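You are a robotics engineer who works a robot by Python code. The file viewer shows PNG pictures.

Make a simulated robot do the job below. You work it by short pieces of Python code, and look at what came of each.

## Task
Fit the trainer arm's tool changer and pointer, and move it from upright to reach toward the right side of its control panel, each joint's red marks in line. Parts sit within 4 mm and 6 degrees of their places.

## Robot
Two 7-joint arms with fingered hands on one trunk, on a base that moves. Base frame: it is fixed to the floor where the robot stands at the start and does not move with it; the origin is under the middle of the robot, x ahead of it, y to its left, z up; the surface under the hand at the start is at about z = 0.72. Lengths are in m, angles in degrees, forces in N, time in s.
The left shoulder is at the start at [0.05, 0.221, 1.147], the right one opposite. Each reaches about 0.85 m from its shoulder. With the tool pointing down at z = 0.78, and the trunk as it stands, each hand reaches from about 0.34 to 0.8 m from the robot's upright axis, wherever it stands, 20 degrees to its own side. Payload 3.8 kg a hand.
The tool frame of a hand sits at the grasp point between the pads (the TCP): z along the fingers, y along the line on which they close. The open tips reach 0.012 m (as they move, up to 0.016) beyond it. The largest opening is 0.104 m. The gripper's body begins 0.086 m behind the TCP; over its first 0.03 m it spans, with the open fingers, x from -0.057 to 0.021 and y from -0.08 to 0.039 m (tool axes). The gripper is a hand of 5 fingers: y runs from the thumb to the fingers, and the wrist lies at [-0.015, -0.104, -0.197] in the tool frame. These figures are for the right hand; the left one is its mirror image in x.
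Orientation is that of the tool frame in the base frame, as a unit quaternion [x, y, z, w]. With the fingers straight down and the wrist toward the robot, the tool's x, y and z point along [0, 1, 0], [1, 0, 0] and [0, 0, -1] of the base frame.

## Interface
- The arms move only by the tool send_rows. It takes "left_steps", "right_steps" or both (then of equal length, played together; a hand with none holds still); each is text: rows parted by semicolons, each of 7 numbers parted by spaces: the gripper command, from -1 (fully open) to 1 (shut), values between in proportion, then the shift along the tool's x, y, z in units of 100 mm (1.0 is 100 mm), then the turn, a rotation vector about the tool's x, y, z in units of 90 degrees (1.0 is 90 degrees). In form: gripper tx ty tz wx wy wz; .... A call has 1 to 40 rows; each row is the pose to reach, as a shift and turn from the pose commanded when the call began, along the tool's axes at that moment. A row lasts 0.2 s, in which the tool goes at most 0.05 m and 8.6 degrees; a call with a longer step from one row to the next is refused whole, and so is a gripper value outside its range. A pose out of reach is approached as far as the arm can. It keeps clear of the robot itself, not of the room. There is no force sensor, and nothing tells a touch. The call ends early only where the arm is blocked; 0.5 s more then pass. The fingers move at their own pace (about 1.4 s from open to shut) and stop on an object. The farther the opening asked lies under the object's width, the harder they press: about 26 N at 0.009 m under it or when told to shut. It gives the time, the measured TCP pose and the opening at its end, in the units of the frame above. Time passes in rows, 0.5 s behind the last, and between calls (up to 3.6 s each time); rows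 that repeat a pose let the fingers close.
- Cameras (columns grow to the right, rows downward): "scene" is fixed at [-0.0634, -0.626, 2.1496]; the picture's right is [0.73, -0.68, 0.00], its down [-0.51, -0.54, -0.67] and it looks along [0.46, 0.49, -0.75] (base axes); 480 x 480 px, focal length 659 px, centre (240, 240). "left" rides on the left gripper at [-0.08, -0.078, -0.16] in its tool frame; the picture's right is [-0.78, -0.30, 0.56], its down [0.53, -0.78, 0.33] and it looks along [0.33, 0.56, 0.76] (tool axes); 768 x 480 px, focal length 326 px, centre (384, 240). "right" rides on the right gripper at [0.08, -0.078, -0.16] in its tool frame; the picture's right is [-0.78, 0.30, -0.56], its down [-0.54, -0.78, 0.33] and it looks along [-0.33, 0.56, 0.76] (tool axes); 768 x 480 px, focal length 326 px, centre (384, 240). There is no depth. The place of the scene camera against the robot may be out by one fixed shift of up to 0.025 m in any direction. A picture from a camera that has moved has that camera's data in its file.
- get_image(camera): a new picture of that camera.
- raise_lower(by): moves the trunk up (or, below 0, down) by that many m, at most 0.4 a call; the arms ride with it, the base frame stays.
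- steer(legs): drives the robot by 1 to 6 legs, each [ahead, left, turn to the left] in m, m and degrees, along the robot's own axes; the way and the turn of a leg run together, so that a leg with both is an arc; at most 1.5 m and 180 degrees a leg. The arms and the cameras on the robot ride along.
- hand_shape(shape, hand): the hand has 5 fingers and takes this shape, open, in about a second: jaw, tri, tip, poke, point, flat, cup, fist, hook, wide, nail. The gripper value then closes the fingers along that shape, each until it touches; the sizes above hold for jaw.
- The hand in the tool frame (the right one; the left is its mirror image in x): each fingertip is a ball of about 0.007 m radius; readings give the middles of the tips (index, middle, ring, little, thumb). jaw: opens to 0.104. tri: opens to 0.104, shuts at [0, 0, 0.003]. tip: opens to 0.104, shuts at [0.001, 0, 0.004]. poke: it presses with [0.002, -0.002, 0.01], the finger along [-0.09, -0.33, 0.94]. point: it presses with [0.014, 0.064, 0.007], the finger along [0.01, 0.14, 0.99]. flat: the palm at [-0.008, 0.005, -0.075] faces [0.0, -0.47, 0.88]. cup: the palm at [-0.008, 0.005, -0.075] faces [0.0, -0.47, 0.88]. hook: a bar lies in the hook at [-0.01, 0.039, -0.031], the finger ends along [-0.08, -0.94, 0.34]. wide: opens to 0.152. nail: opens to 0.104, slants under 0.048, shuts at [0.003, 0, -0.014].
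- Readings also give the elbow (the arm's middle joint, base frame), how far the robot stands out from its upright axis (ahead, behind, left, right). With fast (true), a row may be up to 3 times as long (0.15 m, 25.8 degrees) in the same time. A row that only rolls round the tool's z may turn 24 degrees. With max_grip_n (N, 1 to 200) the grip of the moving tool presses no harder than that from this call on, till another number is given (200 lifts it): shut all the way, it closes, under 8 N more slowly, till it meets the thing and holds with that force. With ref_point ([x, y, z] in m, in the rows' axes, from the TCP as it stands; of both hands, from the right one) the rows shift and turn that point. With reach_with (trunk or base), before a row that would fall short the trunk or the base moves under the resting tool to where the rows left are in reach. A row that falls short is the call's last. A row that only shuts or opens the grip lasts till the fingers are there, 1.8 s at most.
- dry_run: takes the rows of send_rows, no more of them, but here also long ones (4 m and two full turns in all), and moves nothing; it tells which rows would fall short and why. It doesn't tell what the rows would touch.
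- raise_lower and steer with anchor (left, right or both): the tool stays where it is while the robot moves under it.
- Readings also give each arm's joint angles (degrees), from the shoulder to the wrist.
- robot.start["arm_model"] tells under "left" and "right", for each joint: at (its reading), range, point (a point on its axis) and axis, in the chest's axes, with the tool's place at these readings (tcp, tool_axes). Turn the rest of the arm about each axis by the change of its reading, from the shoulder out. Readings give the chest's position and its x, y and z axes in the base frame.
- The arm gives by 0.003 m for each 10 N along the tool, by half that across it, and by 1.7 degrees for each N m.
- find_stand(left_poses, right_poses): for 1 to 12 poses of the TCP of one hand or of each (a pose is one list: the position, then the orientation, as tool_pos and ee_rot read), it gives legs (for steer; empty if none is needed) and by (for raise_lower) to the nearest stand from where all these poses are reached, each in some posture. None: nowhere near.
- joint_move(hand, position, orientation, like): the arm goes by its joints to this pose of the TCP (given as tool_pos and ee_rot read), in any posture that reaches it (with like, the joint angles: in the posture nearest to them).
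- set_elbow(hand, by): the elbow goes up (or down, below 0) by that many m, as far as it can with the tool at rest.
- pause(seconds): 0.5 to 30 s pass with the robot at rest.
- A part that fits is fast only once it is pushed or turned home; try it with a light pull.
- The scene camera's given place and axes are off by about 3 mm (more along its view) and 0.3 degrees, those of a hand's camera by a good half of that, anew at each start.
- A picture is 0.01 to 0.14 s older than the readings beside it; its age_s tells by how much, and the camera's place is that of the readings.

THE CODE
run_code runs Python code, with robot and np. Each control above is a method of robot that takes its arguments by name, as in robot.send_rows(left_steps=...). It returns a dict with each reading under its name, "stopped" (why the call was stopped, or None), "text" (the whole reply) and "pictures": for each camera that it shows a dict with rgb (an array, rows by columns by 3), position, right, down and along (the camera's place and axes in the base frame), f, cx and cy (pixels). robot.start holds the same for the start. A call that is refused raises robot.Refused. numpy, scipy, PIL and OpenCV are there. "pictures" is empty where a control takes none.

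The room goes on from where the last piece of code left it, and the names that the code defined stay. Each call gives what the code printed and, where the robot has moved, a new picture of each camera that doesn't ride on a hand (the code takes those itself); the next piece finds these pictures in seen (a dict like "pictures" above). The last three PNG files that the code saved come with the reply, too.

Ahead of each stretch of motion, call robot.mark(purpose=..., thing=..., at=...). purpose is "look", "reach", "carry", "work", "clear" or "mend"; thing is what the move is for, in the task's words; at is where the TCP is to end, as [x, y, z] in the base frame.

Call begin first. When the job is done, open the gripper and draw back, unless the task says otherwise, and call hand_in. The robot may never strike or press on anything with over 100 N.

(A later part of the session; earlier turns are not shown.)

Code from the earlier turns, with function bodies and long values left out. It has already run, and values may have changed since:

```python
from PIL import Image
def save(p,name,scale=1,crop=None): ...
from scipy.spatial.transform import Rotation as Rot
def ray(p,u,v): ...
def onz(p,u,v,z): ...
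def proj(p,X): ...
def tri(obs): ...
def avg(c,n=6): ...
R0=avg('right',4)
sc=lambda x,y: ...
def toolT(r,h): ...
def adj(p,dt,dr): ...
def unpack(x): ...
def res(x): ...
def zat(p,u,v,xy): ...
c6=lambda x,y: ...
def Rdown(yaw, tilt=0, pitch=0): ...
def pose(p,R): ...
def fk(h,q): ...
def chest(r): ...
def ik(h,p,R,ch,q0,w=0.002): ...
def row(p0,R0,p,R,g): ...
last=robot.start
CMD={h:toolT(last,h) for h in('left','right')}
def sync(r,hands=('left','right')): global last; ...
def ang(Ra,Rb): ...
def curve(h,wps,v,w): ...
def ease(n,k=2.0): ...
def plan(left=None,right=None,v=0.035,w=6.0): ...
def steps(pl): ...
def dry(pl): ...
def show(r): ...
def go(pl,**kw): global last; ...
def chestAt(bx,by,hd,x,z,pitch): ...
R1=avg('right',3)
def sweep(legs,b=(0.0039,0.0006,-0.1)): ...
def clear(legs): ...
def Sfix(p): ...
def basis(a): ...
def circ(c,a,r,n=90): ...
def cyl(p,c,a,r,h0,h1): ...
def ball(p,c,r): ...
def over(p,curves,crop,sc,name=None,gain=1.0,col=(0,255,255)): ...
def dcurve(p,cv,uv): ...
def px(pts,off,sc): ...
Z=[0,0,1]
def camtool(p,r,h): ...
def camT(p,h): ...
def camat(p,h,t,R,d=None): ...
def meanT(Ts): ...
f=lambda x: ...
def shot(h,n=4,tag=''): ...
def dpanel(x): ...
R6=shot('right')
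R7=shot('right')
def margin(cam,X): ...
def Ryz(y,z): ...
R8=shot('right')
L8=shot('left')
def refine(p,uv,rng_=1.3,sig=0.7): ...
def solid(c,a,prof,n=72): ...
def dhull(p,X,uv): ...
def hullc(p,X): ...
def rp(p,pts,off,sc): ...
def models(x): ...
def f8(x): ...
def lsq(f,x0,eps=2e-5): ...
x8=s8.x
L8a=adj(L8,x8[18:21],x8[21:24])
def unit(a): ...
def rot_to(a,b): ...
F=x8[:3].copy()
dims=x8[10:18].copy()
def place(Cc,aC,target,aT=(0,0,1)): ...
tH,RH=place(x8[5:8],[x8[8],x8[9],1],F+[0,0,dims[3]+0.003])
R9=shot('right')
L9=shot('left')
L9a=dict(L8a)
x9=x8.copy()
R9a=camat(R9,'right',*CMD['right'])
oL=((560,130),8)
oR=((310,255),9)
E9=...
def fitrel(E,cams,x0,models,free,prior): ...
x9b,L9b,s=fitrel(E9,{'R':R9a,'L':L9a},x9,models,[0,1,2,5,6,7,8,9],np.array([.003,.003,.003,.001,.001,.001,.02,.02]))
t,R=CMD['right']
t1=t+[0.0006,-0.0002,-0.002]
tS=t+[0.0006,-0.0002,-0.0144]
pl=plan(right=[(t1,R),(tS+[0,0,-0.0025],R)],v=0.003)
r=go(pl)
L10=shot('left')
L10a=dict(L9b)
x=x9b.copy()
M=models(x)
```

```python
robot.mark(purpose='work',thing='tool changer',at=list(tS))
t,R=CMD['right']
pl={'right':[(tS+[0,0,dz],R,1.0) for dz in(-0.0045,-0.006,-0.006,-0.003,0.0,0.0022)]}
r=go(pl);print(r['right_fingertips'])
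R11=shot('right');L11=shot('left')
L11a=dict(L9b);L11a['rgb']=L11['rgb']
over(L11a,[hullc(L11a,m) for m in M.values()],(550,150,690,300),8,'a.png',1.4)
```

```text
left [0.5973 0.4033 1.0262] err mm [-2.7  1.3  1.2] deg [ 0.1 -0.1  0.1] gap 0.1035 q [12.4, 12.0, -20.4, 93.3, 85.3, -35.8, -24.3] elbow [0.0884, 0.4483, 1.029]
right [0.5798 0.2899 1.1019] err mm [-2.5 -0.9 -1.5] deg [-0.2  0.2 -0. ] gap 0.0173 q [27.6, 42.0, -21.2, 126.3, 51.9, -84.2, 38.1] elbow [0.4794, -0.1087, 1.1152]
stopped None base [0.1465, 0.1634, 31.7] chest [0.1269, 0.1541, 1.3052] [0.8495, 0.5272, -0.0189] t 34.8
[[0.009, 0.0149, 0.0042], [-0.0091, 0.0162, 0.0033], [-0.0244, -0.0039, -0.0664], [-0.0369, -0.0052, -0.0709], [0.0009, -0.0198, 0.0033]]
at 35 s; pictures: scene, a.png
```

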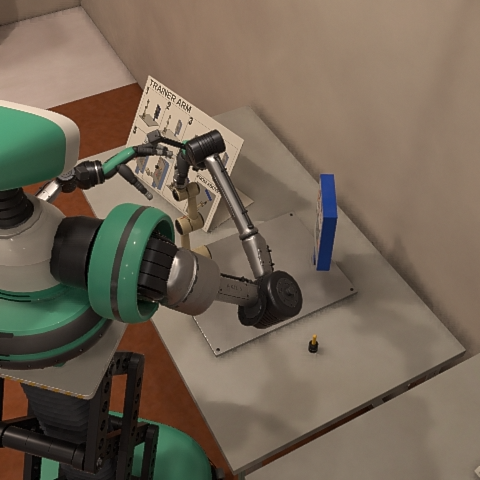

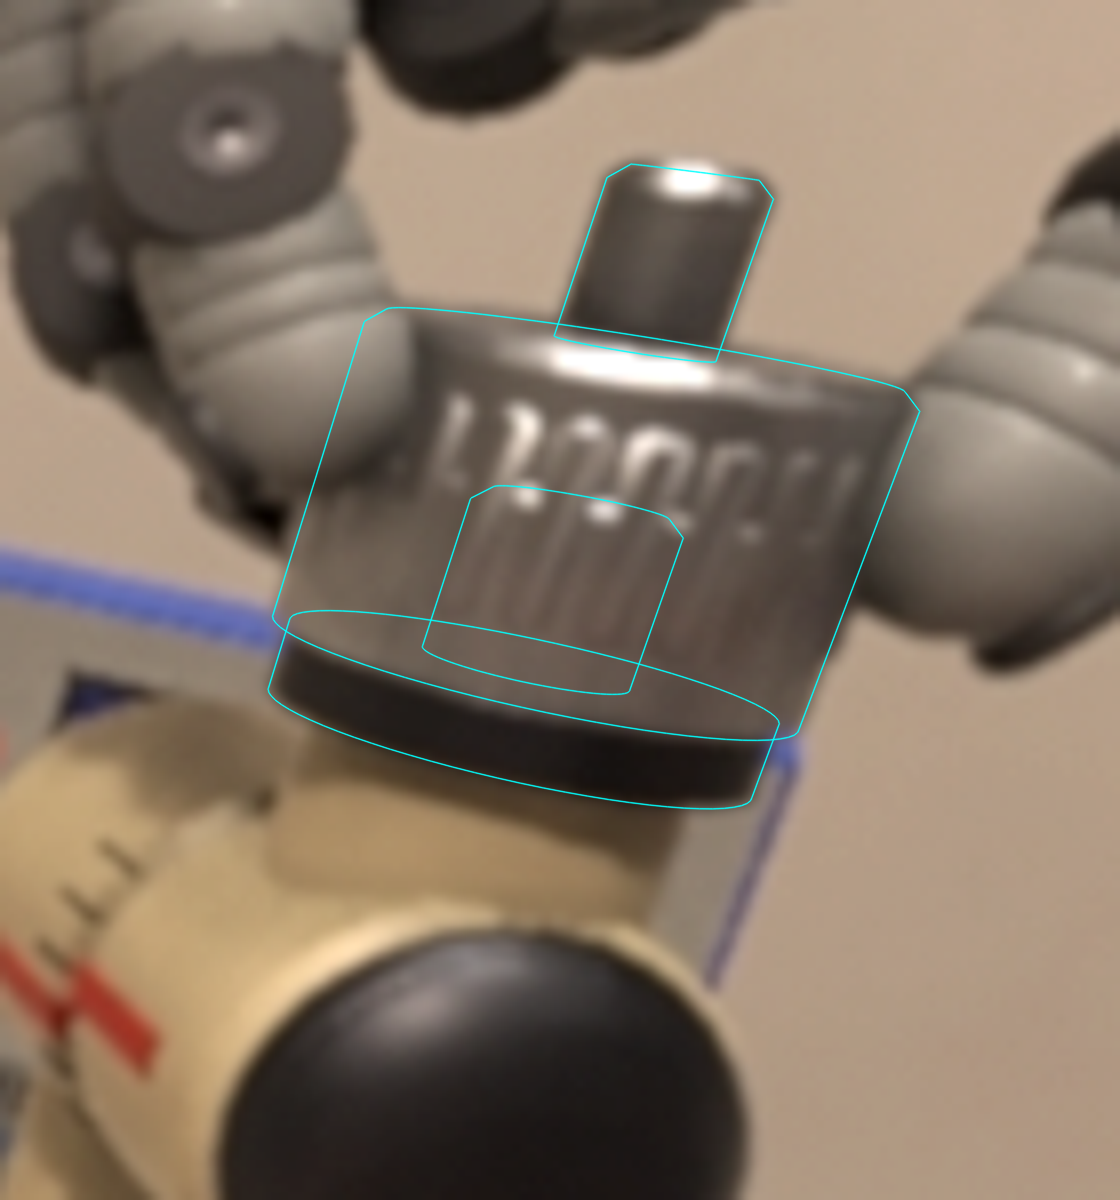

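```python
R6c=R6;print(tri([(R6,362/2,723/2),(R7,468/2,798/2),(camat(R1,'right',*camT(R1,'right')),361/2,467/2),(camat(R0,'right',*camT(R0,'right')),208.7,101.0)]))
pp=tri([(R6,362/2,723/2),(R7,468/2,798/2),(camat(R1,'right',*camT(R1,'right')),361/2,467/2),(camat(R0,'right',*camT(R0,'right')),208.7,101.0)])[0]
t,R=CMD['right']
robot.mark(purpose='clear',thing='tool changer',at=list(tS+[0,0,0.035]))
r=go({'right':[(tS,R,1.0),(tS,R,-0.05)]})
Rp=Rdown(30,12)
hov=np.array([pp[0],pp[1],0.805])
robot.mark(purpose='reach',thing='pointer',at=list(hov))
pl=plan(right=[(tS+[0.002,-0.003,0.035],R),([0.61,0.18,1.13],Rdown(42,16)),([0.655,-0.02,0.95],Rdown(35,13)),(hov,Rp)],v=0.035)
dry(pl)
print(np.array([x[0] for x in pl['right']]))
```

```text
(array([ 0.669 , -0.0858,  0.7802]), [array([ 0.7, -0.3]), array([0.6, 0. ]), array([-2. ,  0.6]), array([ 0. , -0.7])])
left [0.5972 0.4032 1.0262] err mm [-2.8  1.2  1.2] deg [ 0.1 -0.1  0.1] gap 0.1035 q [12.4, 12.0, -20.4, 93.2, 85.4, -35.8, -24.3] elbow [0.0884, 0.4483, 1.029]
right [0.5815 0.2916 1.1016] err mm [-0.8  0.8  0.4] deg [0.  0.1 0.2] gap 0.0555 q [27.4, 42.1, -21.1, 126.2, 52.0, -83.9, 37.9] elbow [0.4796, -0.108, 1.1157]
stopped None base [0.1465, 0.1634, 31.7] chest [0.1267, 0.154, 1.3052] [0.8495, 0.5272, -0.0187] t 36.6
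[18] every row is in reach
right fingertips at the last pose, as now bent (base frame): [[0.692, -0.061, 0.803], [0.701, -0.075, 0.8], [0.679, -0.121, 0.855], [0.684, -0.132, 0.858], [0.635, -0.103, 0.802]]
[[ 0.5826  0.2905  1.1131]
 [ 0.5844  0.2877  1.1362]
 [ 0.5908  0.2644  1.1353]
 [ 0.6006  0.2217  1.1331]
 [ 0.6097  0.1813  1.1301]
 [ 0.6168  0.1506  1.1226]
 [ 0.6237  0.1204  1.1069]
 [ 0.6303  0.0912  1.0848]
 [ 0.6366  0.0633  1.058 ]
 [ 0.6424  0.0371  1.0282]
 [ 0.6478  0.013   0.9973]
 [ 0.6525 -0.0087  0.9668]
 [ 0.6567 -0.0277  0.938 ]
 [ 0.6604 -0.0449  0.9076]
 [ 0.6637 -0.0604  0.875 ]
 [ 0.6666 -0.0741  0.8406]
 [ 0.6685 -0.083   0.814 ]
 [ 0.669  -0.0858  0.805 ]]
at 37 s; pictures: scene
```

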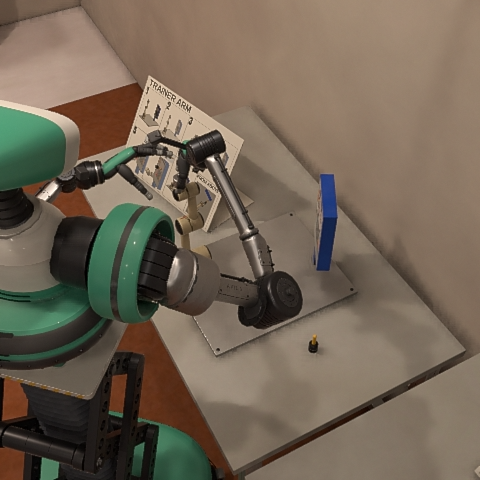

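```python
pl=plan(right=[(tS+[0.002,-0.003,0.03],R),(tS+[0.008,-0.025,0.05],R),([0.612,0.17,1.13],Rdown(42,16)),([0.655,-0.02,0.95],Rdown(35,13)),(hov,Rp)],v=0.035)
r=go(pl)
R12=shot('right');L12=shot('left')
t,R=R12['T'];tips=np.array(last['right_fingertips'])@R.T+t
cv=cyl(R12,[pp[0],pp[1],0.719],Z,0.012,0,0.02)+cyl(R12,[pp[0],pp[1],0.719],Z,0.004,0.02,0.06)
for i in(0,1,4): cv+=ball(R12,tips[i],0.007)
a=over(R12,cv,(290,220,420,400),5,None,1.5);b=over(R12,[],(290,220,420,400),5,None,1.5);Image.fromarray(np.hstack([a,b])).save('a.png')
L12a=dict(L9b);L12a['rgb']=L12['rgb']
over(L12a,[hullc(L12a,m) for m in M.values()],(530,150,690,330),6,'b.png',1.4)
```

```text
left [0.597  0.4031 1.026 ] err mm [-3.   1.1  1. ] deg [ 0.1 -0.1  0.1] gap 0.1035 q [12.4, 12.0, -20.3, 93.2, 85.4, -35.8, -24.5] elbow [0.0884, 0.4491, 1.0289]
right [ 0.6661 -0.0854  0.8051] err mm [-2.9  0.4  0.1] deg [ 0.2 -0.2 -0.1] gap 0.0555 q [-24.3, 27.4, 32.3, 89.2, 67.3, -54.9, -35.3] elbow [0.2813, -0.1853, 1.0653]
stopped None base [0.1465, 0.1634, 31.7] chest [0.1265, 0.1539, 1.3056] [0.8495, 0.5272, -0.0184] t 40.6
at 41 s; pictures: scene, a.png, b.png
```

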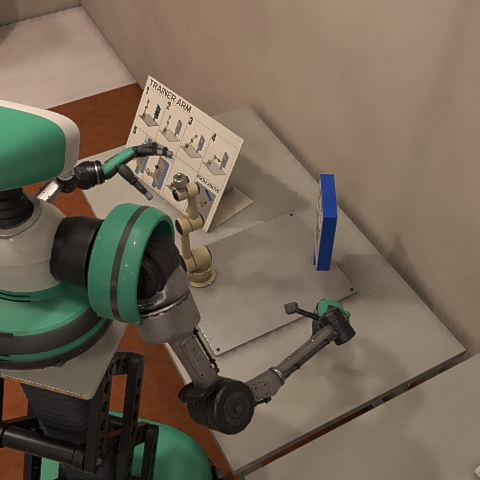

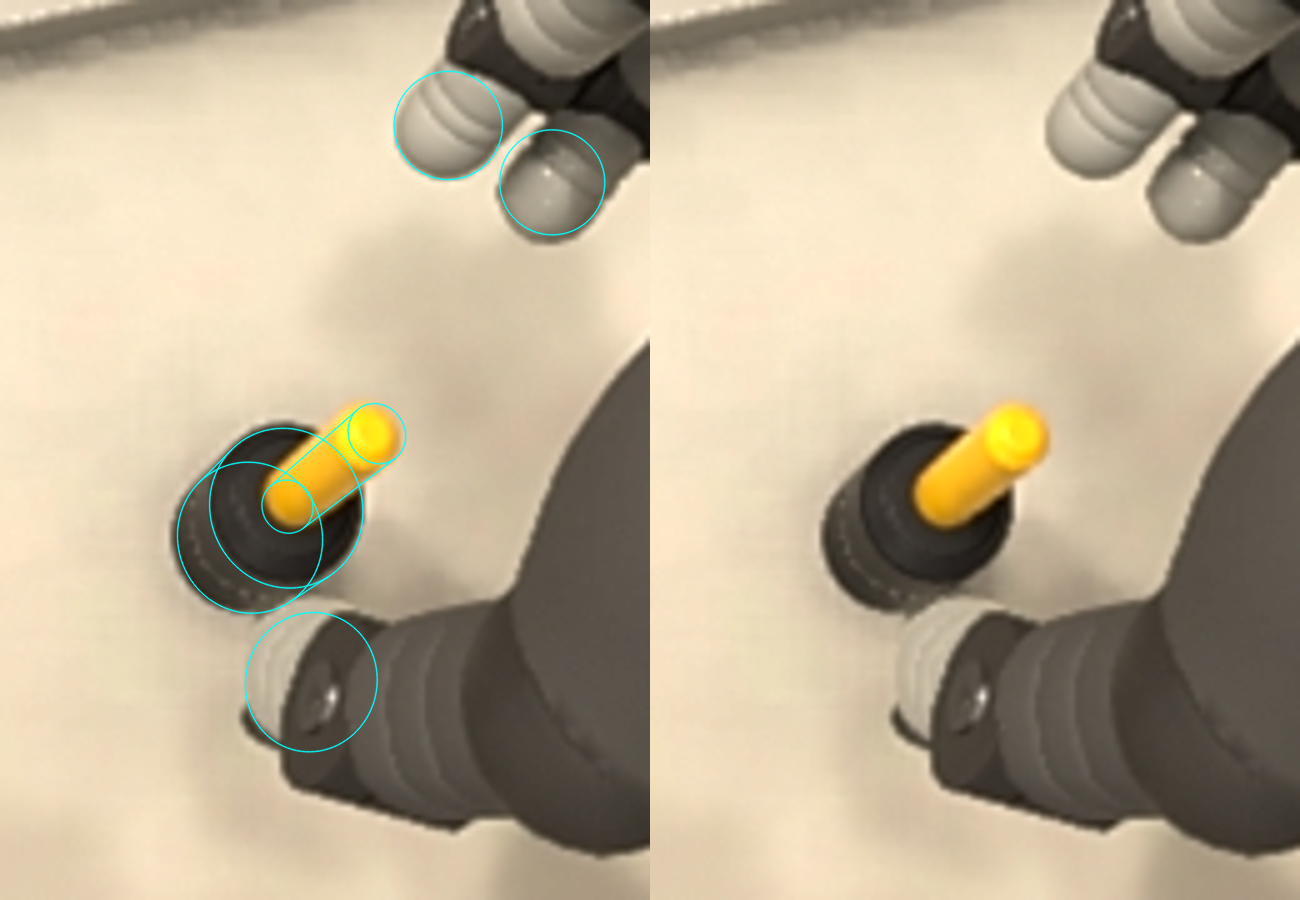

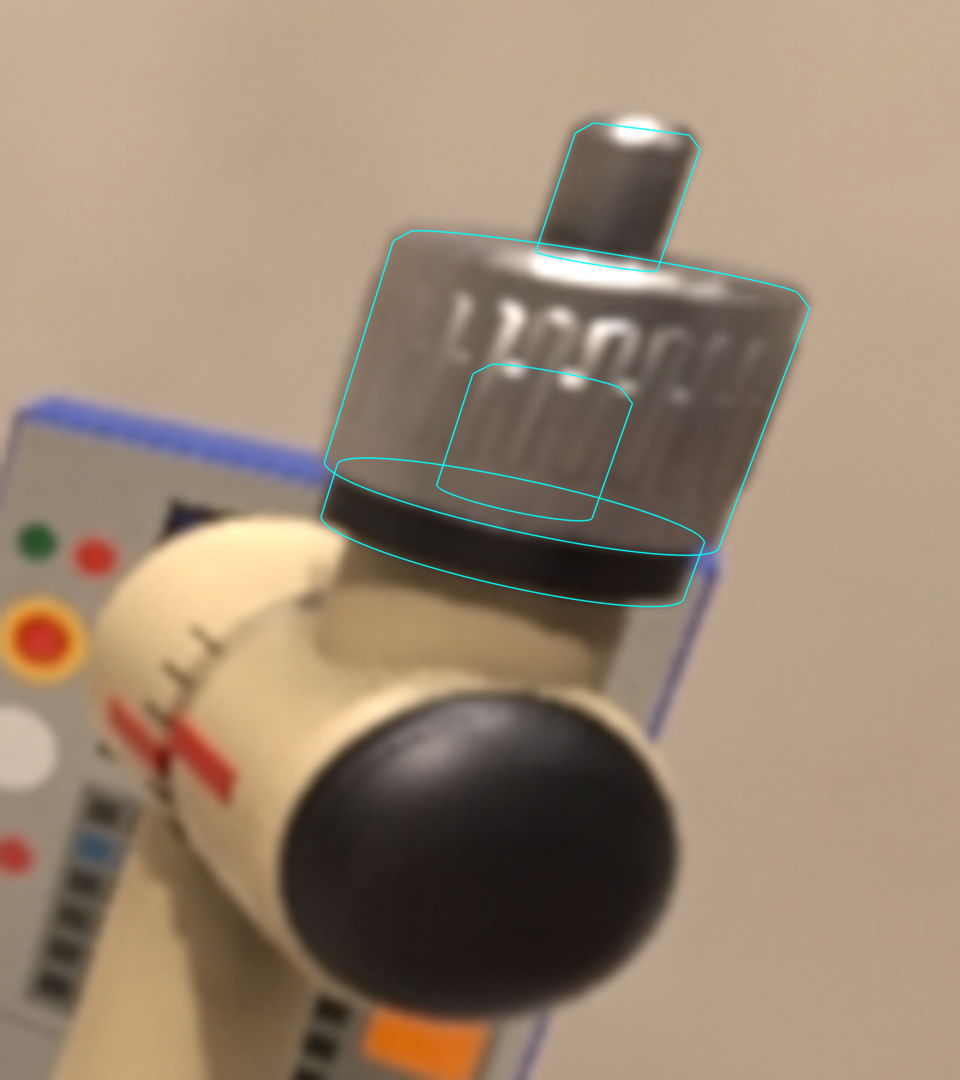

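```python
CMD['right']=(R12['T'][0],meanT([R12['T'],CMD['right']])[1])
gp=np.array([pp[0]-0.0004,pp[1],0.7352])-np.r_[(Rp@[0,0,0.0035])[:2],0]
robot.mark(purpose='reach',thing='pointer',at=list(gp))
pl=plan(right=[(gp+[0,0,0.03],Rp,0.05),(gp,Rp,0.2)],v=0.016)
pl['right']+=[(gp,Rp,1.0)]
r=go(pl);print(r['right_fingertips'])
R13=shot('right')
t,R=R13['T'];tips=np.array(last['right_fingertips'])@R.T+t;print(tips)
cv=cyl(R13,[pp[0],pp[1],0.719],Z,0.012,0,0.022)+cyl(R13,[pp[0],pp[1],0.719],Z,0.0045,0.022,0.06)
a=over(R13,cv,(315,230,435,360),5,None,1.6);b=over(R13,[],(315,230,435,360),5,None,1.6);Image.fromarray(np.hstack([a,b])).save('a.png')
```

```text
left [0.597 0.403 1.026] err mm [-3.  1.  1.] deg [ 0.1 -0.1  0.1] gap 0.1035 q [12.4, 11.9, -20.3, 93.2, 85.5, -35.8, -24.5] elbow [0.0884, 0.4491, 1.0289]
right [ 0.6692 -0.0865  0.7376] err mm [ 0.2 -0.1  2.4] deg [-0.1  0.1 -0.3] gap 0.0187 q [-17.3, 26.0, 27.8, 74.2, 69.5, -49.5, -46.1] elbow [0.303, -0.1625, 1.0522]
stopped None base [0.1465, 0.1634, 31.7] chest [0.1266, 0.1539, 1.3056] [0.8495, 0.5272, -0.0185] t 43.9
[[0.0079, 0.0141, 0.0039], [-0.0081, 0.0133, 0.0034], [-0.0247, -0.0078, -0.0578], [-0.0359, -0.0076, -0.0643], [-0.0002, -0.0173, 0.0019]]
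[[ 0.678  -0.0721  0.7347]
 [ 0.6851 -0.0862  0.7319]
 [ 0.6813 -0.1217  0.7884]
 [ 0.6876 -0.1322  0.7924]
 [ 0.6548 -0.0949  0.7351]]
at 44 s; pictures: scene, a.png
```

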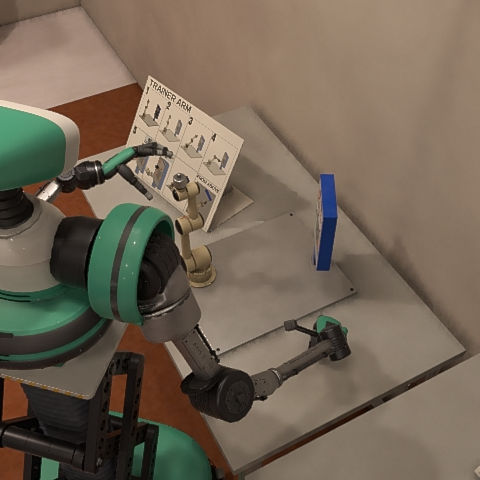

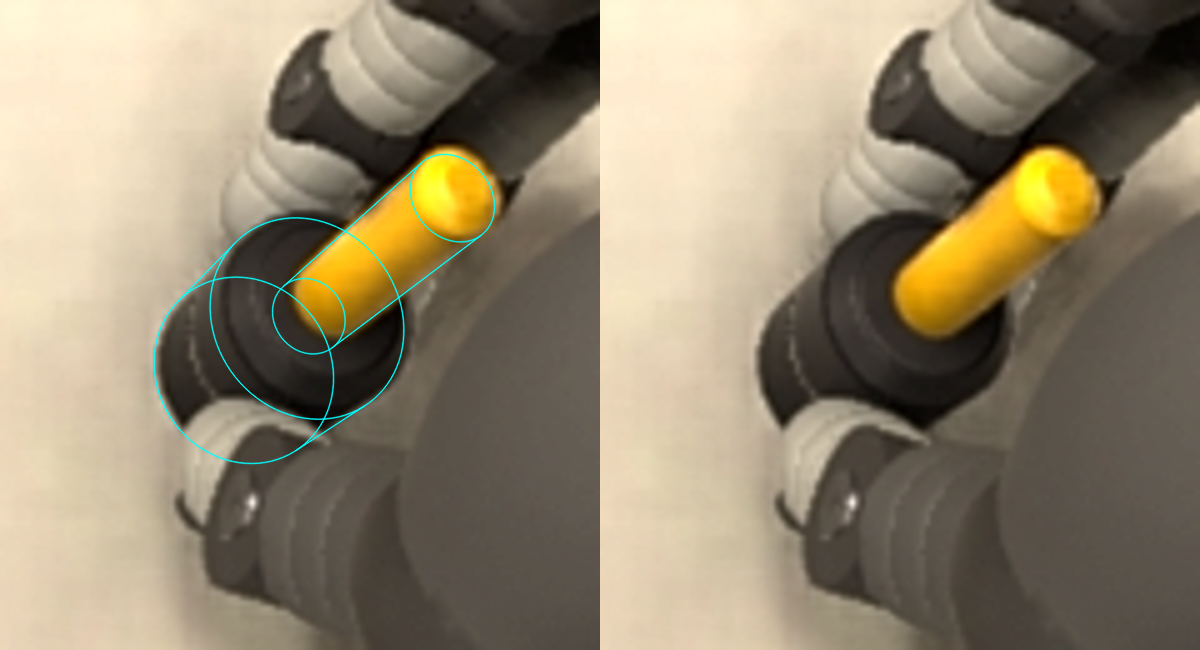

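```python
Ri=Rdown(45,12);h2=np.array([0.607,0.266,1.148])
robot.mark(purpose='carry',thing='pointer',at=list(h2))
pl=plan(right=[(gp+[0,0.002,0.04],Rp),([0.655,0.0,0.97],Rdown(36,12)),([0.622,0.17,1.14],Rdown(43,12)),(h2,Ri)],v=0.035)
dry(pl)
r=go(pl);print(r['right_fingertips'])
R14=shot('right');L14=shot('left')
L14a=dict(L9b);L14a['rgb']=L14['rgb']
over(L14a,[],(580,20,750,250),6,'a.png',1.4)
over(R14,[],(270,240,430,345),9,'b.png',1.3)
```

```text
[18] every row is in reach
right fingertips at the last pose, as now bent (base frame): [[0.611, 0.281, 1.147], [0.622, 0.27, 1.144], [0.628, 0.235, 1.2], [0.636, 0.225, 1.204], [0.595, 0.253, 1.147]]
left [0.597  0.4029 1.026 ] err mm [-3.   0.9  1. ] deg [ 0.1 -0.1  0.1] gap 0.1035 q [12.4, 12.0, -20.4, 93.3, 85.3, -35.8, -24.2] elbow [0.0857, 0.4493, 1.0262]
right [0.6079 0.2634 1.1483] err mm [ 0.9 -2.6  0.3] deg [-0.1 -0.2 -0. ] gap 0.0151 q [37.2, 46.8, -21.4, 125.0, 57.4, -89.8, 36.9] elbow [0.5081, -0.1108, 1.154]
stopped None base [0.1465, 0.1634, 31.7] chest [0.1267, 0.1537, 1.3047] [0.8495, 0.5272, -0.0188] t 48.0
[[0.0088, 0.0134, 0.004], [-0.0089, 0.0123, 0.0037], [-0.0251, -0.004, -0.0663], [-0.0368, -0.0048, -0.0722], [0.0028, -0.017, 0.0021]]
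at 48 s; pictures: scene, a.png, b.png
```

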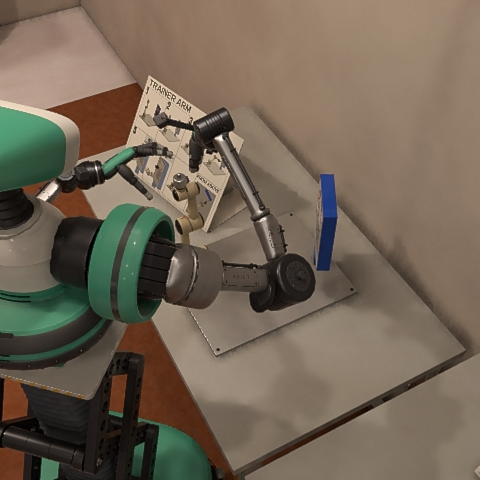

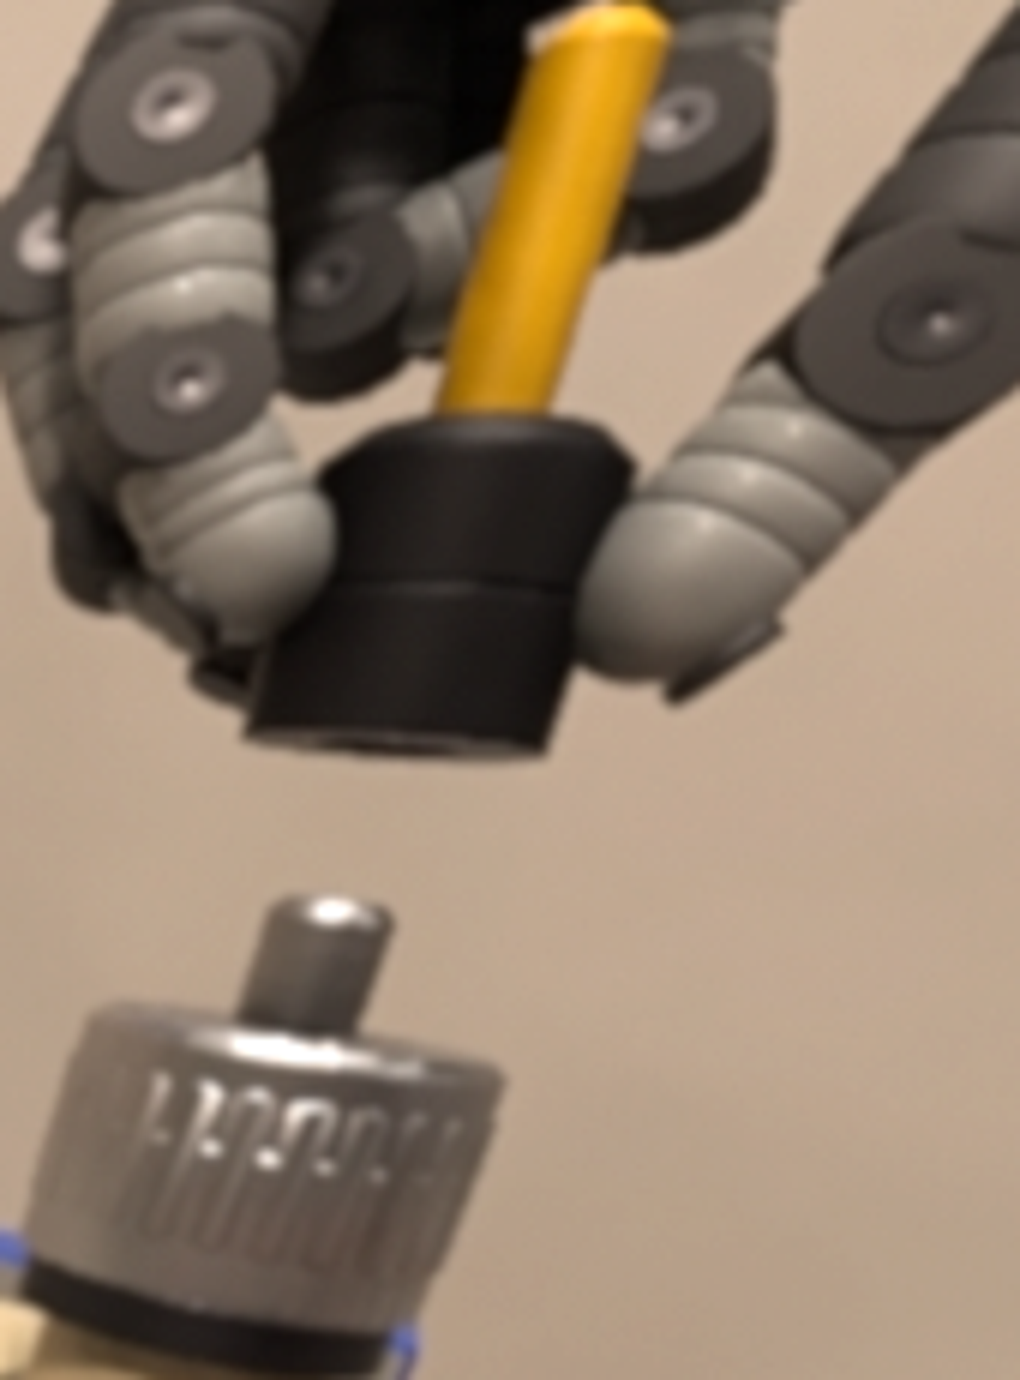

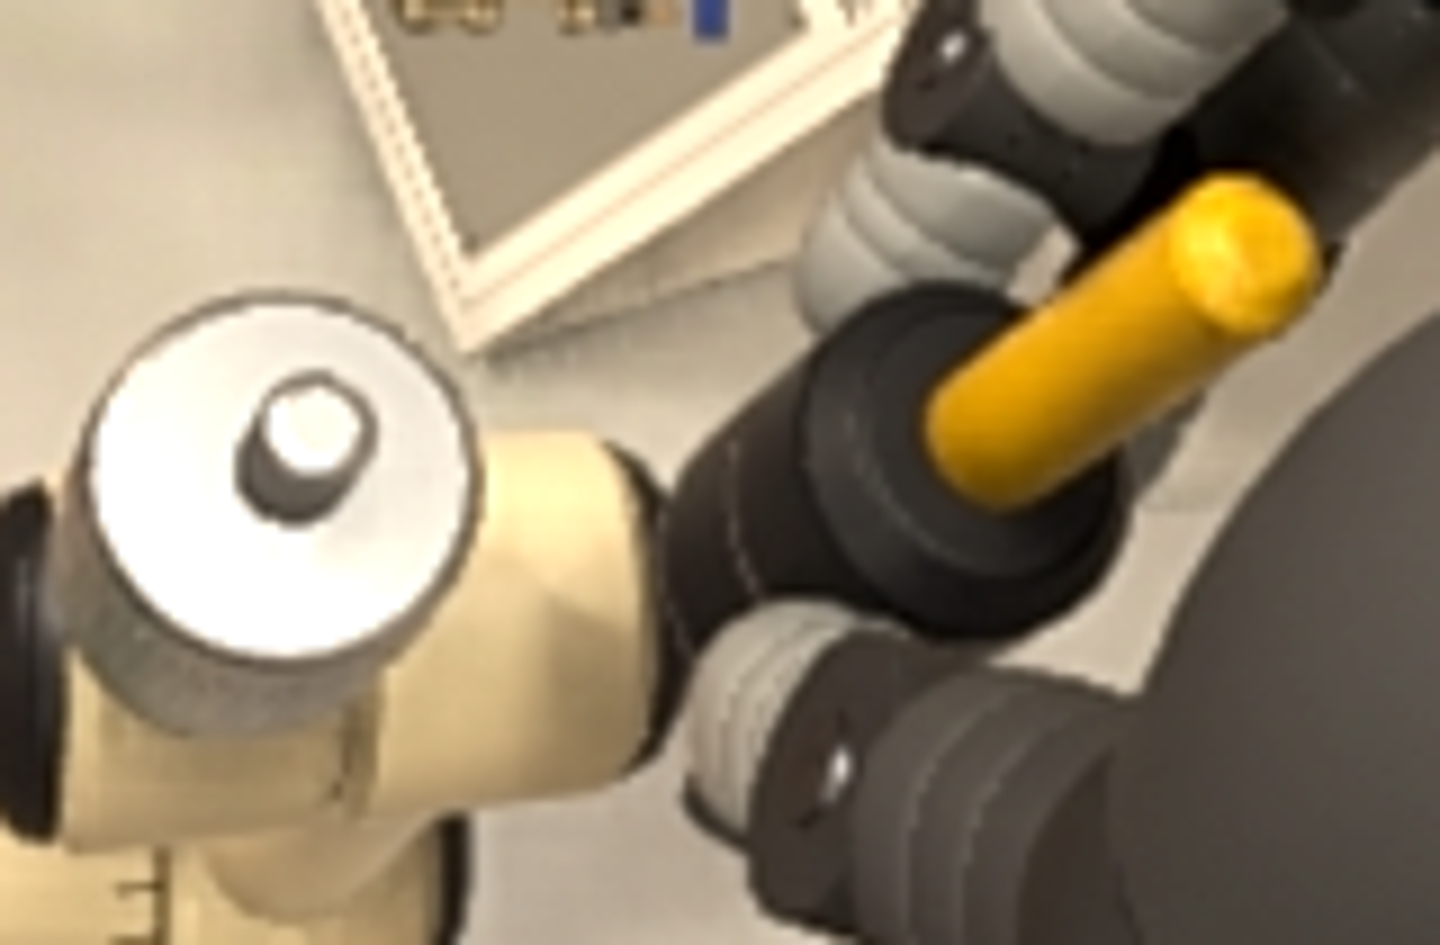

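```python
oL=((580,20),6);oR=((270,240),9)
E14={('L','cb'):rp(L14,[(130,1003),(190,1007),(400,1040),(470,1055),(70,1075),(35,1180),(485,1135),(430,1290),(110,1290),(220,1318),(320,1334)],*oL),
('L','cp'):rp(L14,[(243,995),(258,945),(366,1000),(383,955),(305,895),(360,899)],*oL),
('L','pb'):rp(L14,[(250,720),(300,750),(400,758),(490,758),(553,730),(568,680),(628,480),(615,442),(570,418),(400,421),(355,445)],*oL),
('L','ps'):rp(L14,[(445,385),(470,280),(500,165),(525,80),(560,375),(585,290),(615,200),(650,85),(610,4)],*oL),
('R','cb'):rp(R14,[(280,289),(180,315),(110,390),(380,315),(450,385),(484,480),(455,575),(100,660),(160,722),(230,740),(320,720)],*oR),
('R','cp'):rp(R14,[(315,370),(375,425),(355,385),(236,465),(255,510),(295,524),(345,495),(255,405)],*oR),
('R','pb'):rp(R14,[(940,281),(870,303),(790,372),(720,430),(680,480),(1100,565),(1040,618),(980,638),(1128,500)],*oR),
('R','ps'):rp(R14,[(980,360),(1060,300),(1140,238),(1235,173),(1300,215),(1318,270),(1060,482),(1150,422),(1240,360)],*oR)}
def models2(x):
    F=x[0:3];aF=np.array([x[3],x[4],1]);Pc=x[5:8];aP=np.array([x[8],x[9],1])
    rf,tf,rpn,hp,rc,hc,rq,hq=dims
    rb,h1,h2,rt,rs,hs=x[10:16]
    return {'cb':solid(F,aF,[(0,rc),(hc-0.001,rc),(hc,rc-0.001)]),'cp':solid(F,aF,[(hc,rq),(hc+hq-0.001,rq),(hc+hq,rq-0.001)]),
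      'pb':solid(Pc,aP,[(0,rb),(h1,rb),(h2,rt)]),'ps':solid(Pc,aP,[(h2,rs),(hs-0.002,rs),(hs,rs-0.002)])}
y0=np.r_[x9b[:3],0,0,0.608,0.263,1.13,0,0,0.012,0.023,0.027,0.008,0.0045,0.061]
y,L14b,s=fitrel(E14,{'R':R14,'L':L14a},y0,models2,list(range(16)),np.r_[[.003]*3,.01,.01,[.01]*3,.2,.2,[.005]*6])
print(y,'rms',np.sqrt(np.mean(s.fun**2)),s.x[-6:]);print('rel',(y[:3]+[0,0,dims[5]]-y[5:8])*1000)
M2=models2(y)
over(L14b,[hullc(L14b,m) for m in M2.values()],(580,10,750,250),5,'a.png',1.4)
over(R14,[hullc(R14,m) for m in M2.values()],(270,240,430,345),8,'b.png',1.3)
```

```text
[ 0.5817  0.2903  1.0822 -0.0173  0.0073  0.6065  0.2664  1.1292  0.0629
 -0.021   0.0116  0.0251  0.0281  0.0065  0.0045  0.0619] rms 1.2258953245824593 [ 0.0017 -0.0035 -0.0001  0.0002  0.0004 -0.0001]
rel [-24.853   23.8994 -25.3686]
at 48 s; pictures: a.png, b.png
```

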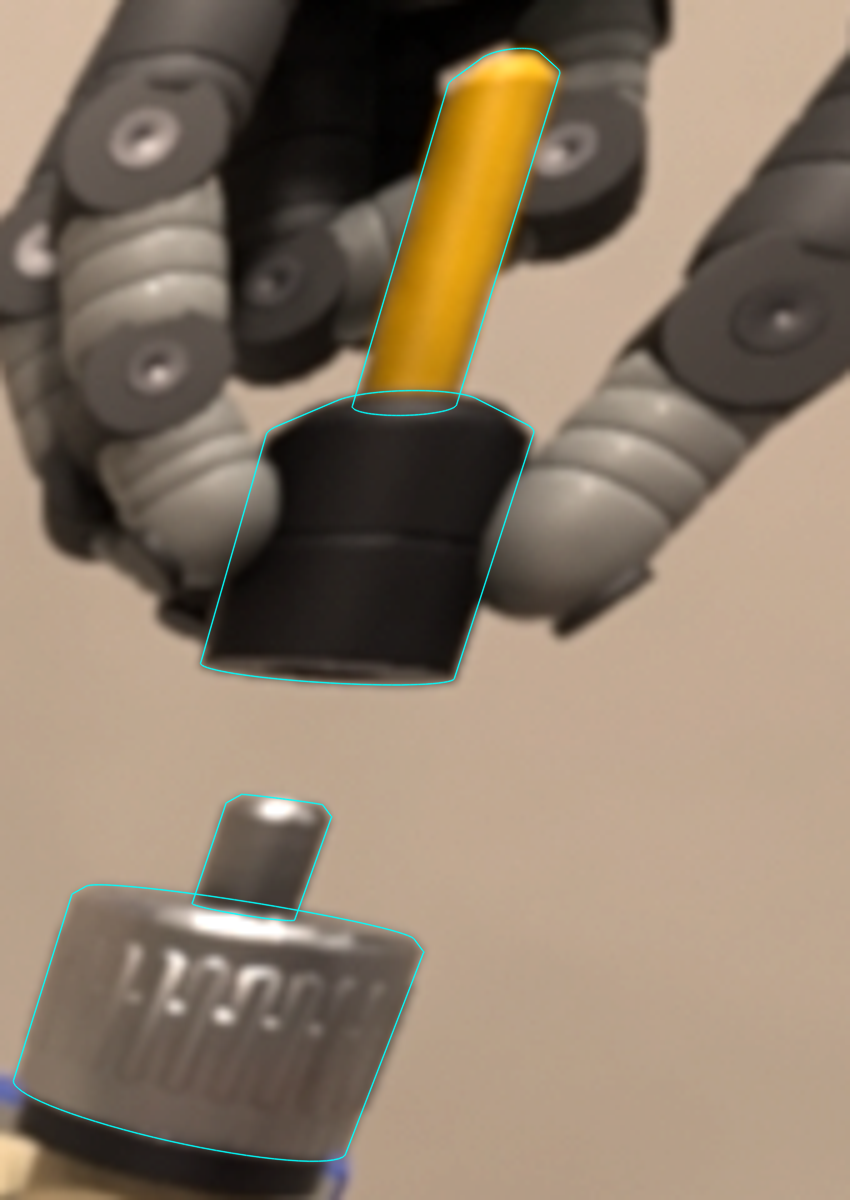

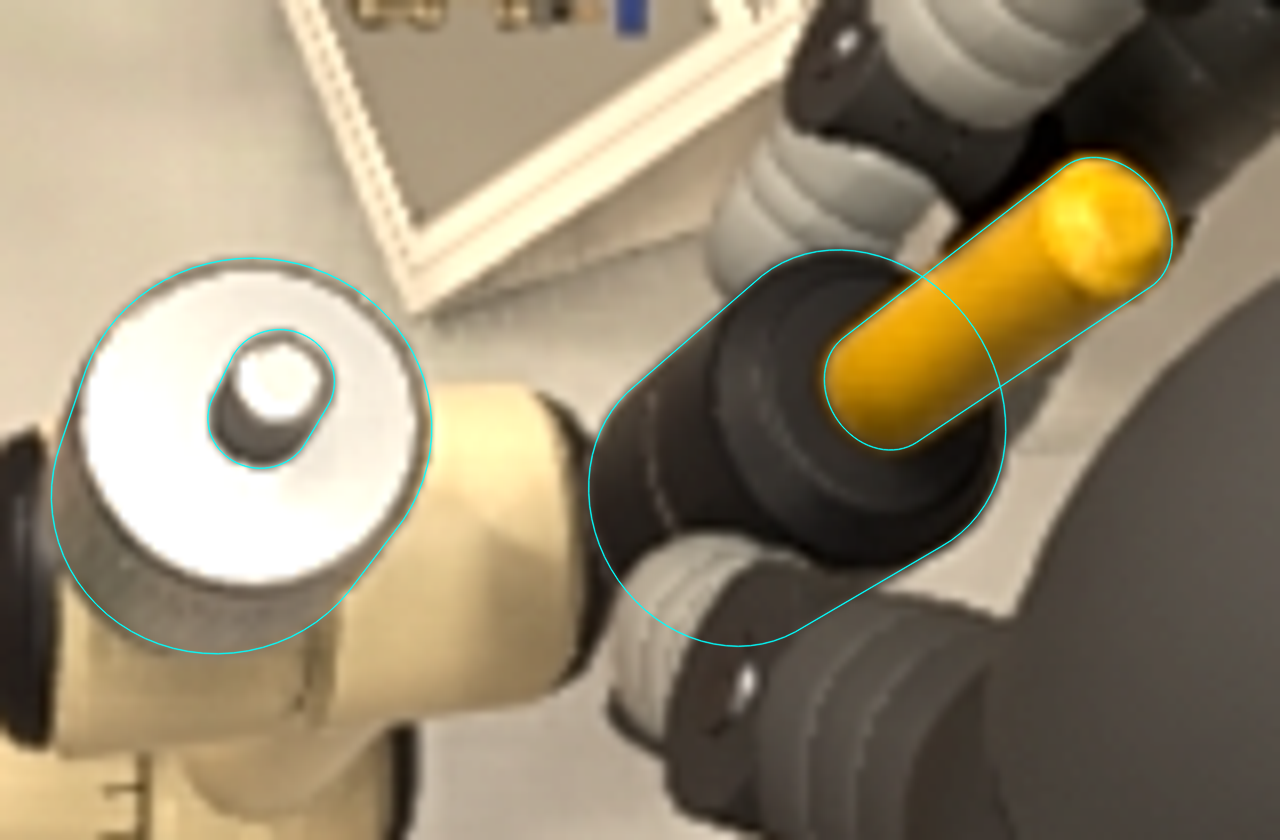

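```python
CMD['right']=(R14['T'][0],meanT([R14['T'],CMD['right']])[1])
pinT=y[:3]+np.array([y[3],y[4],1])*(dims[5]+dims[7])
tH,RH=place(y[5:8],[y[8],y[9],1],pinT+[0,0,0.003],aT=[-0.005,0.002,1])
robot.mark(purpose='carry',thing='pointer',at=list(tH))
r=go(plan(right=[(tH+[0.005,-0.005,0.009],RH),(tH,RH)],v=0.012))
R15=shot('right');L15=shot('left')
L15a=dict(L14b);L15a['rgb']=L15['rgb']
y15=y.copy();y15[5:8]=pinT+[0,0,0.003];y15[8:10]=[-0.005,0.002]
M2=models2(y15);R15a=camat(R15,'right',*CMD['right'])
over(L15a,[hullc(L15a,m) for m in M2.values()],(570,10,750,250),6,'a.png',1.4)
over(R15a,[hullc(R15a,m) for m in M2.values()],(310,245,430,355),9,'b.png',1.5)
```

```text
left [0.5971 0.4031 1.0259] err mm [-2.9  1.1  0.9] deg [0.  0.  0.2] gap 0.1035 q [12.4, 12.0, -20.4, 93.3, 85.3, -35.8, -24.2] elbow [0.0857, 0.4493, 1.0262]
right [0.5801 0.2888 1.1374] err mm [-2.  -0.1  0.3] deg [ 0.   0.1 -0.1] gap 0.0154 q [39.1, 43.4, -28.5, 128.9, 48.9, -91.5, 41.6] elbow [0.5095, -0.0935, 1.147]
stopped None base [0.1465, 0.1634, 31.7] chest [0.1268, 0.154, 1.3047] [0.8495, 0.5272, -0.019] t 49.6
at 50 s; pictures: scene, a.png, b.png
```

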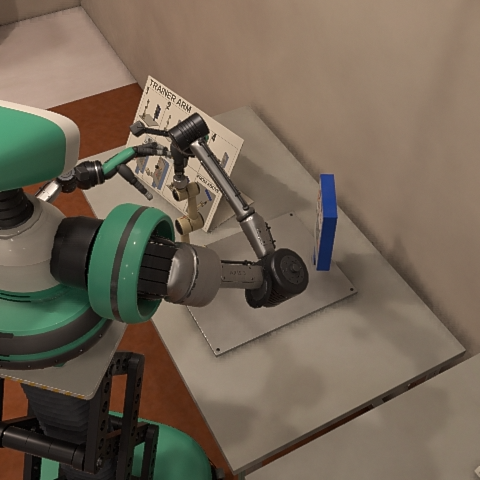

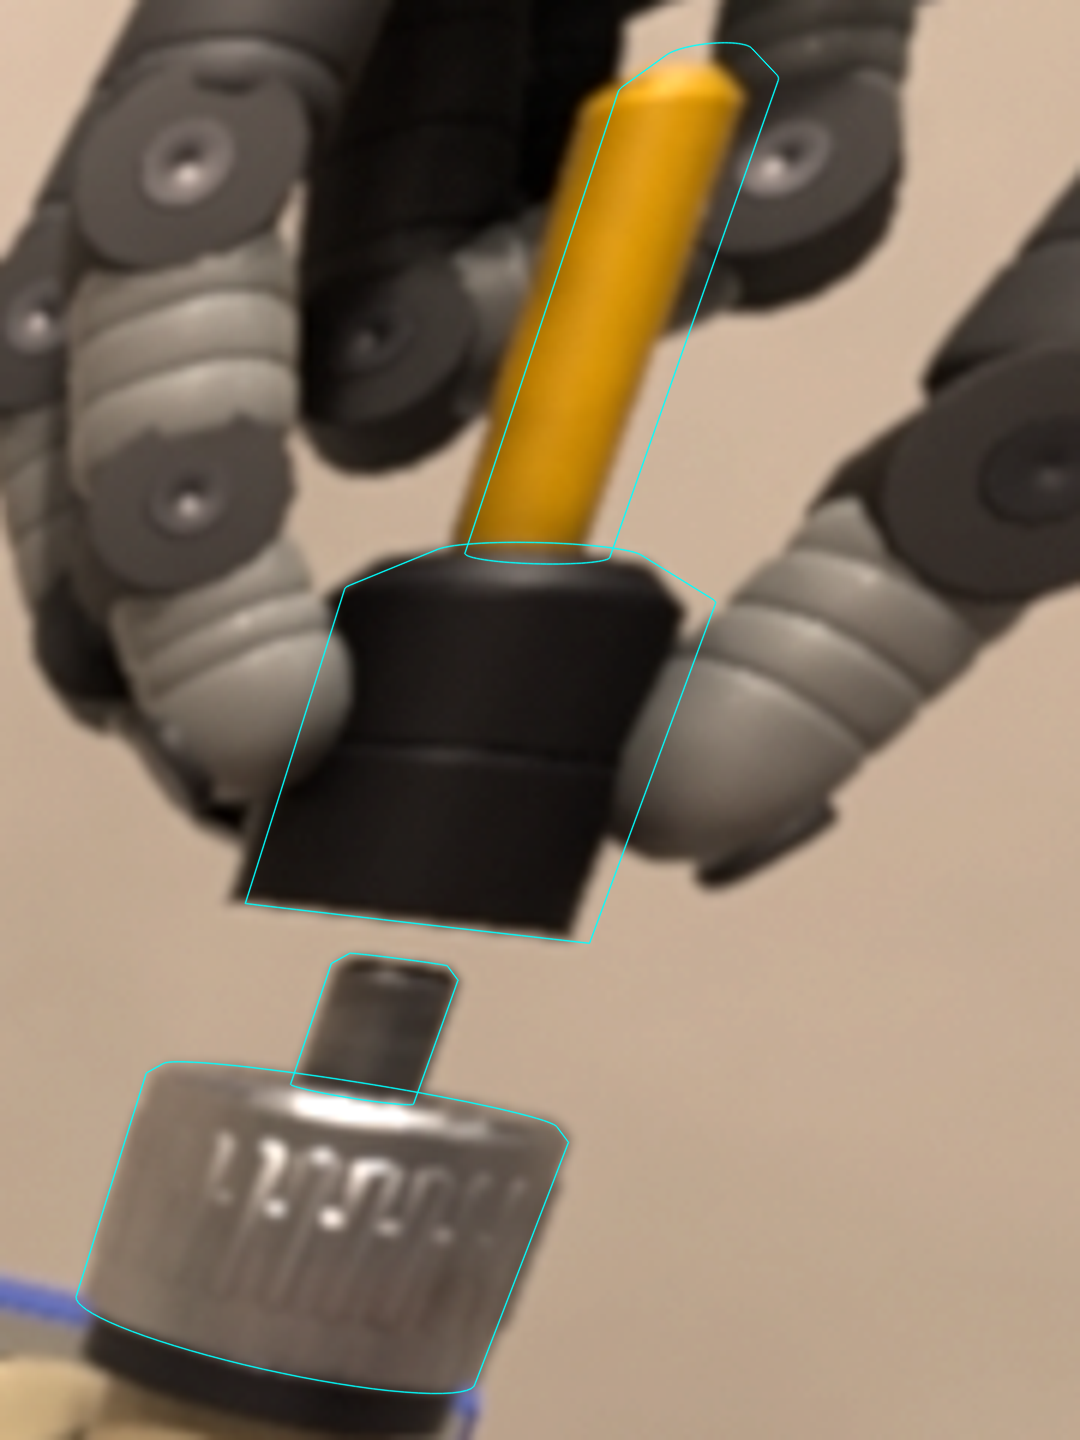

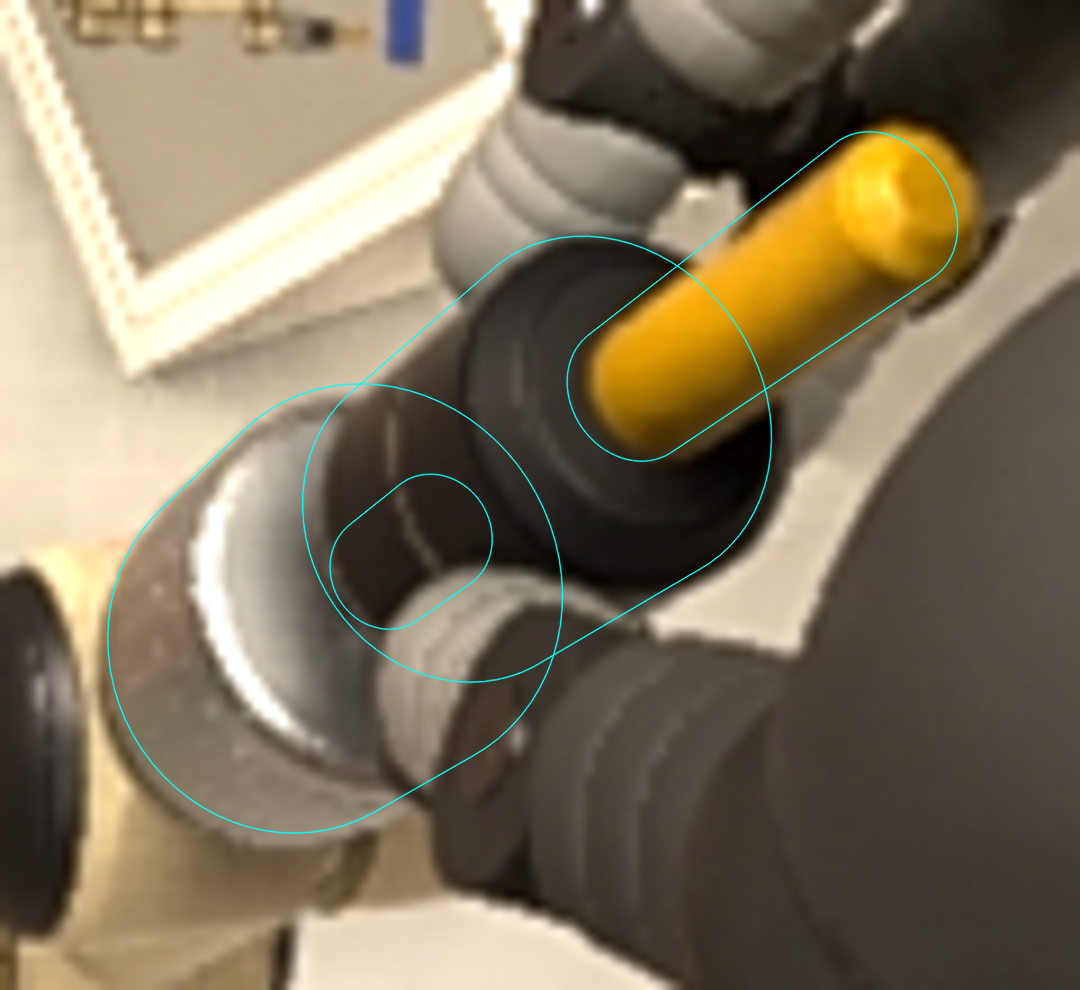

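```python
oL=((570,10),6);oR=((310,245),9)
E15={('L','cb'):rp(L15,[(190,1063),(250,1068),(470,1103),(535,1118),(125,1140),(92,1245),(555,1190),(500,1335),(170,1350),(280,1378),(380,1393)],*oL),
('L','cp'):rp(L15,[(302,1055),(318,1005),(426,1065),(443,1018),(370,957),(425,963)],*oL),
('L','pb'):rp(L15,[(236,880),(280,908),(400,920),(520,932),(580,905),(597,858),(678,625),(662,585),(615,558),(410,556),(365,575)],*oL),
('L','ps'):rp(L15,[(460,510),(492,400),(545,225),(572,135),(600,505),(628,420),(655,345),(728,140),(680,62)],*oL),
('R','cb'):rp(R15,[(300,398),(240,435),(160,515),(110,590),(98,660),(125,760),(200,825),(290,847),(360,832)],*oR),
('R','pb'):rp(R15,[(600,235),(530,252),(440,330),(385,375),(338,425),(321,490),(335,570),(760,535),(700,588),(786,470)],*oR),
('R','ps'):rp(R15,[(650,305),(730,242),(810,178),(900,122),(960,160),(978,210),(730,438),(810,380),(890,322)],*oR)}
y15b,L15b,s=fitrel(E15,{'R':R15a,'L':L15a},y15,models2,[0,1,2,5,6,7,8,9],np.r_[[.003]*3,[.003]*3,.1,.1])
pinT=y15b[:3]+np.array([y15b[3],y15b[4],1])*(dims[5]+dims[7])
print(y15b[:10],'rms',np.sqrt(np.mean(s.fun**2)),s.x[-6:]);print('rel',(pinT-y15b[5:8])*1000)
Rn=avg('right',3);Rn2=dict(R15a);Rn2['rgb']=Rn['rgb']
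M2=models2(y15b)
over(Rn2,[hullc(Rn2,m) for m in M2.values()],(310,245,430,355),8,'b.png',1.5)
over(L15b,[hullc(L15b,m) for m in M2.values()],(570,10,750,250),4,'a.png',1.4)
print(last['right_fingertips'])
```

```text
[ 0.5804  0.2896  1.0826 -0.0173  0.0073  0.582   0.2899  1.1187 -0.0025
  0.0074] rms 1.2682587655270807 [-0.0018  0.0003  0.0003  0.0002 -0.0012 -0.0003]
rel [-2.1597 -0.0945 -3.3131]
[[0.0088, 0.0134, 0.004], [-0.0113, 0.0126, 0.0023], [-0.0251, -0.004, -0.0663], [-0.0368, -0.0048, -0.0722], [0.0001, -0.0161, 0.0023]]
at 50 s; pictures: b.png, a.png
```

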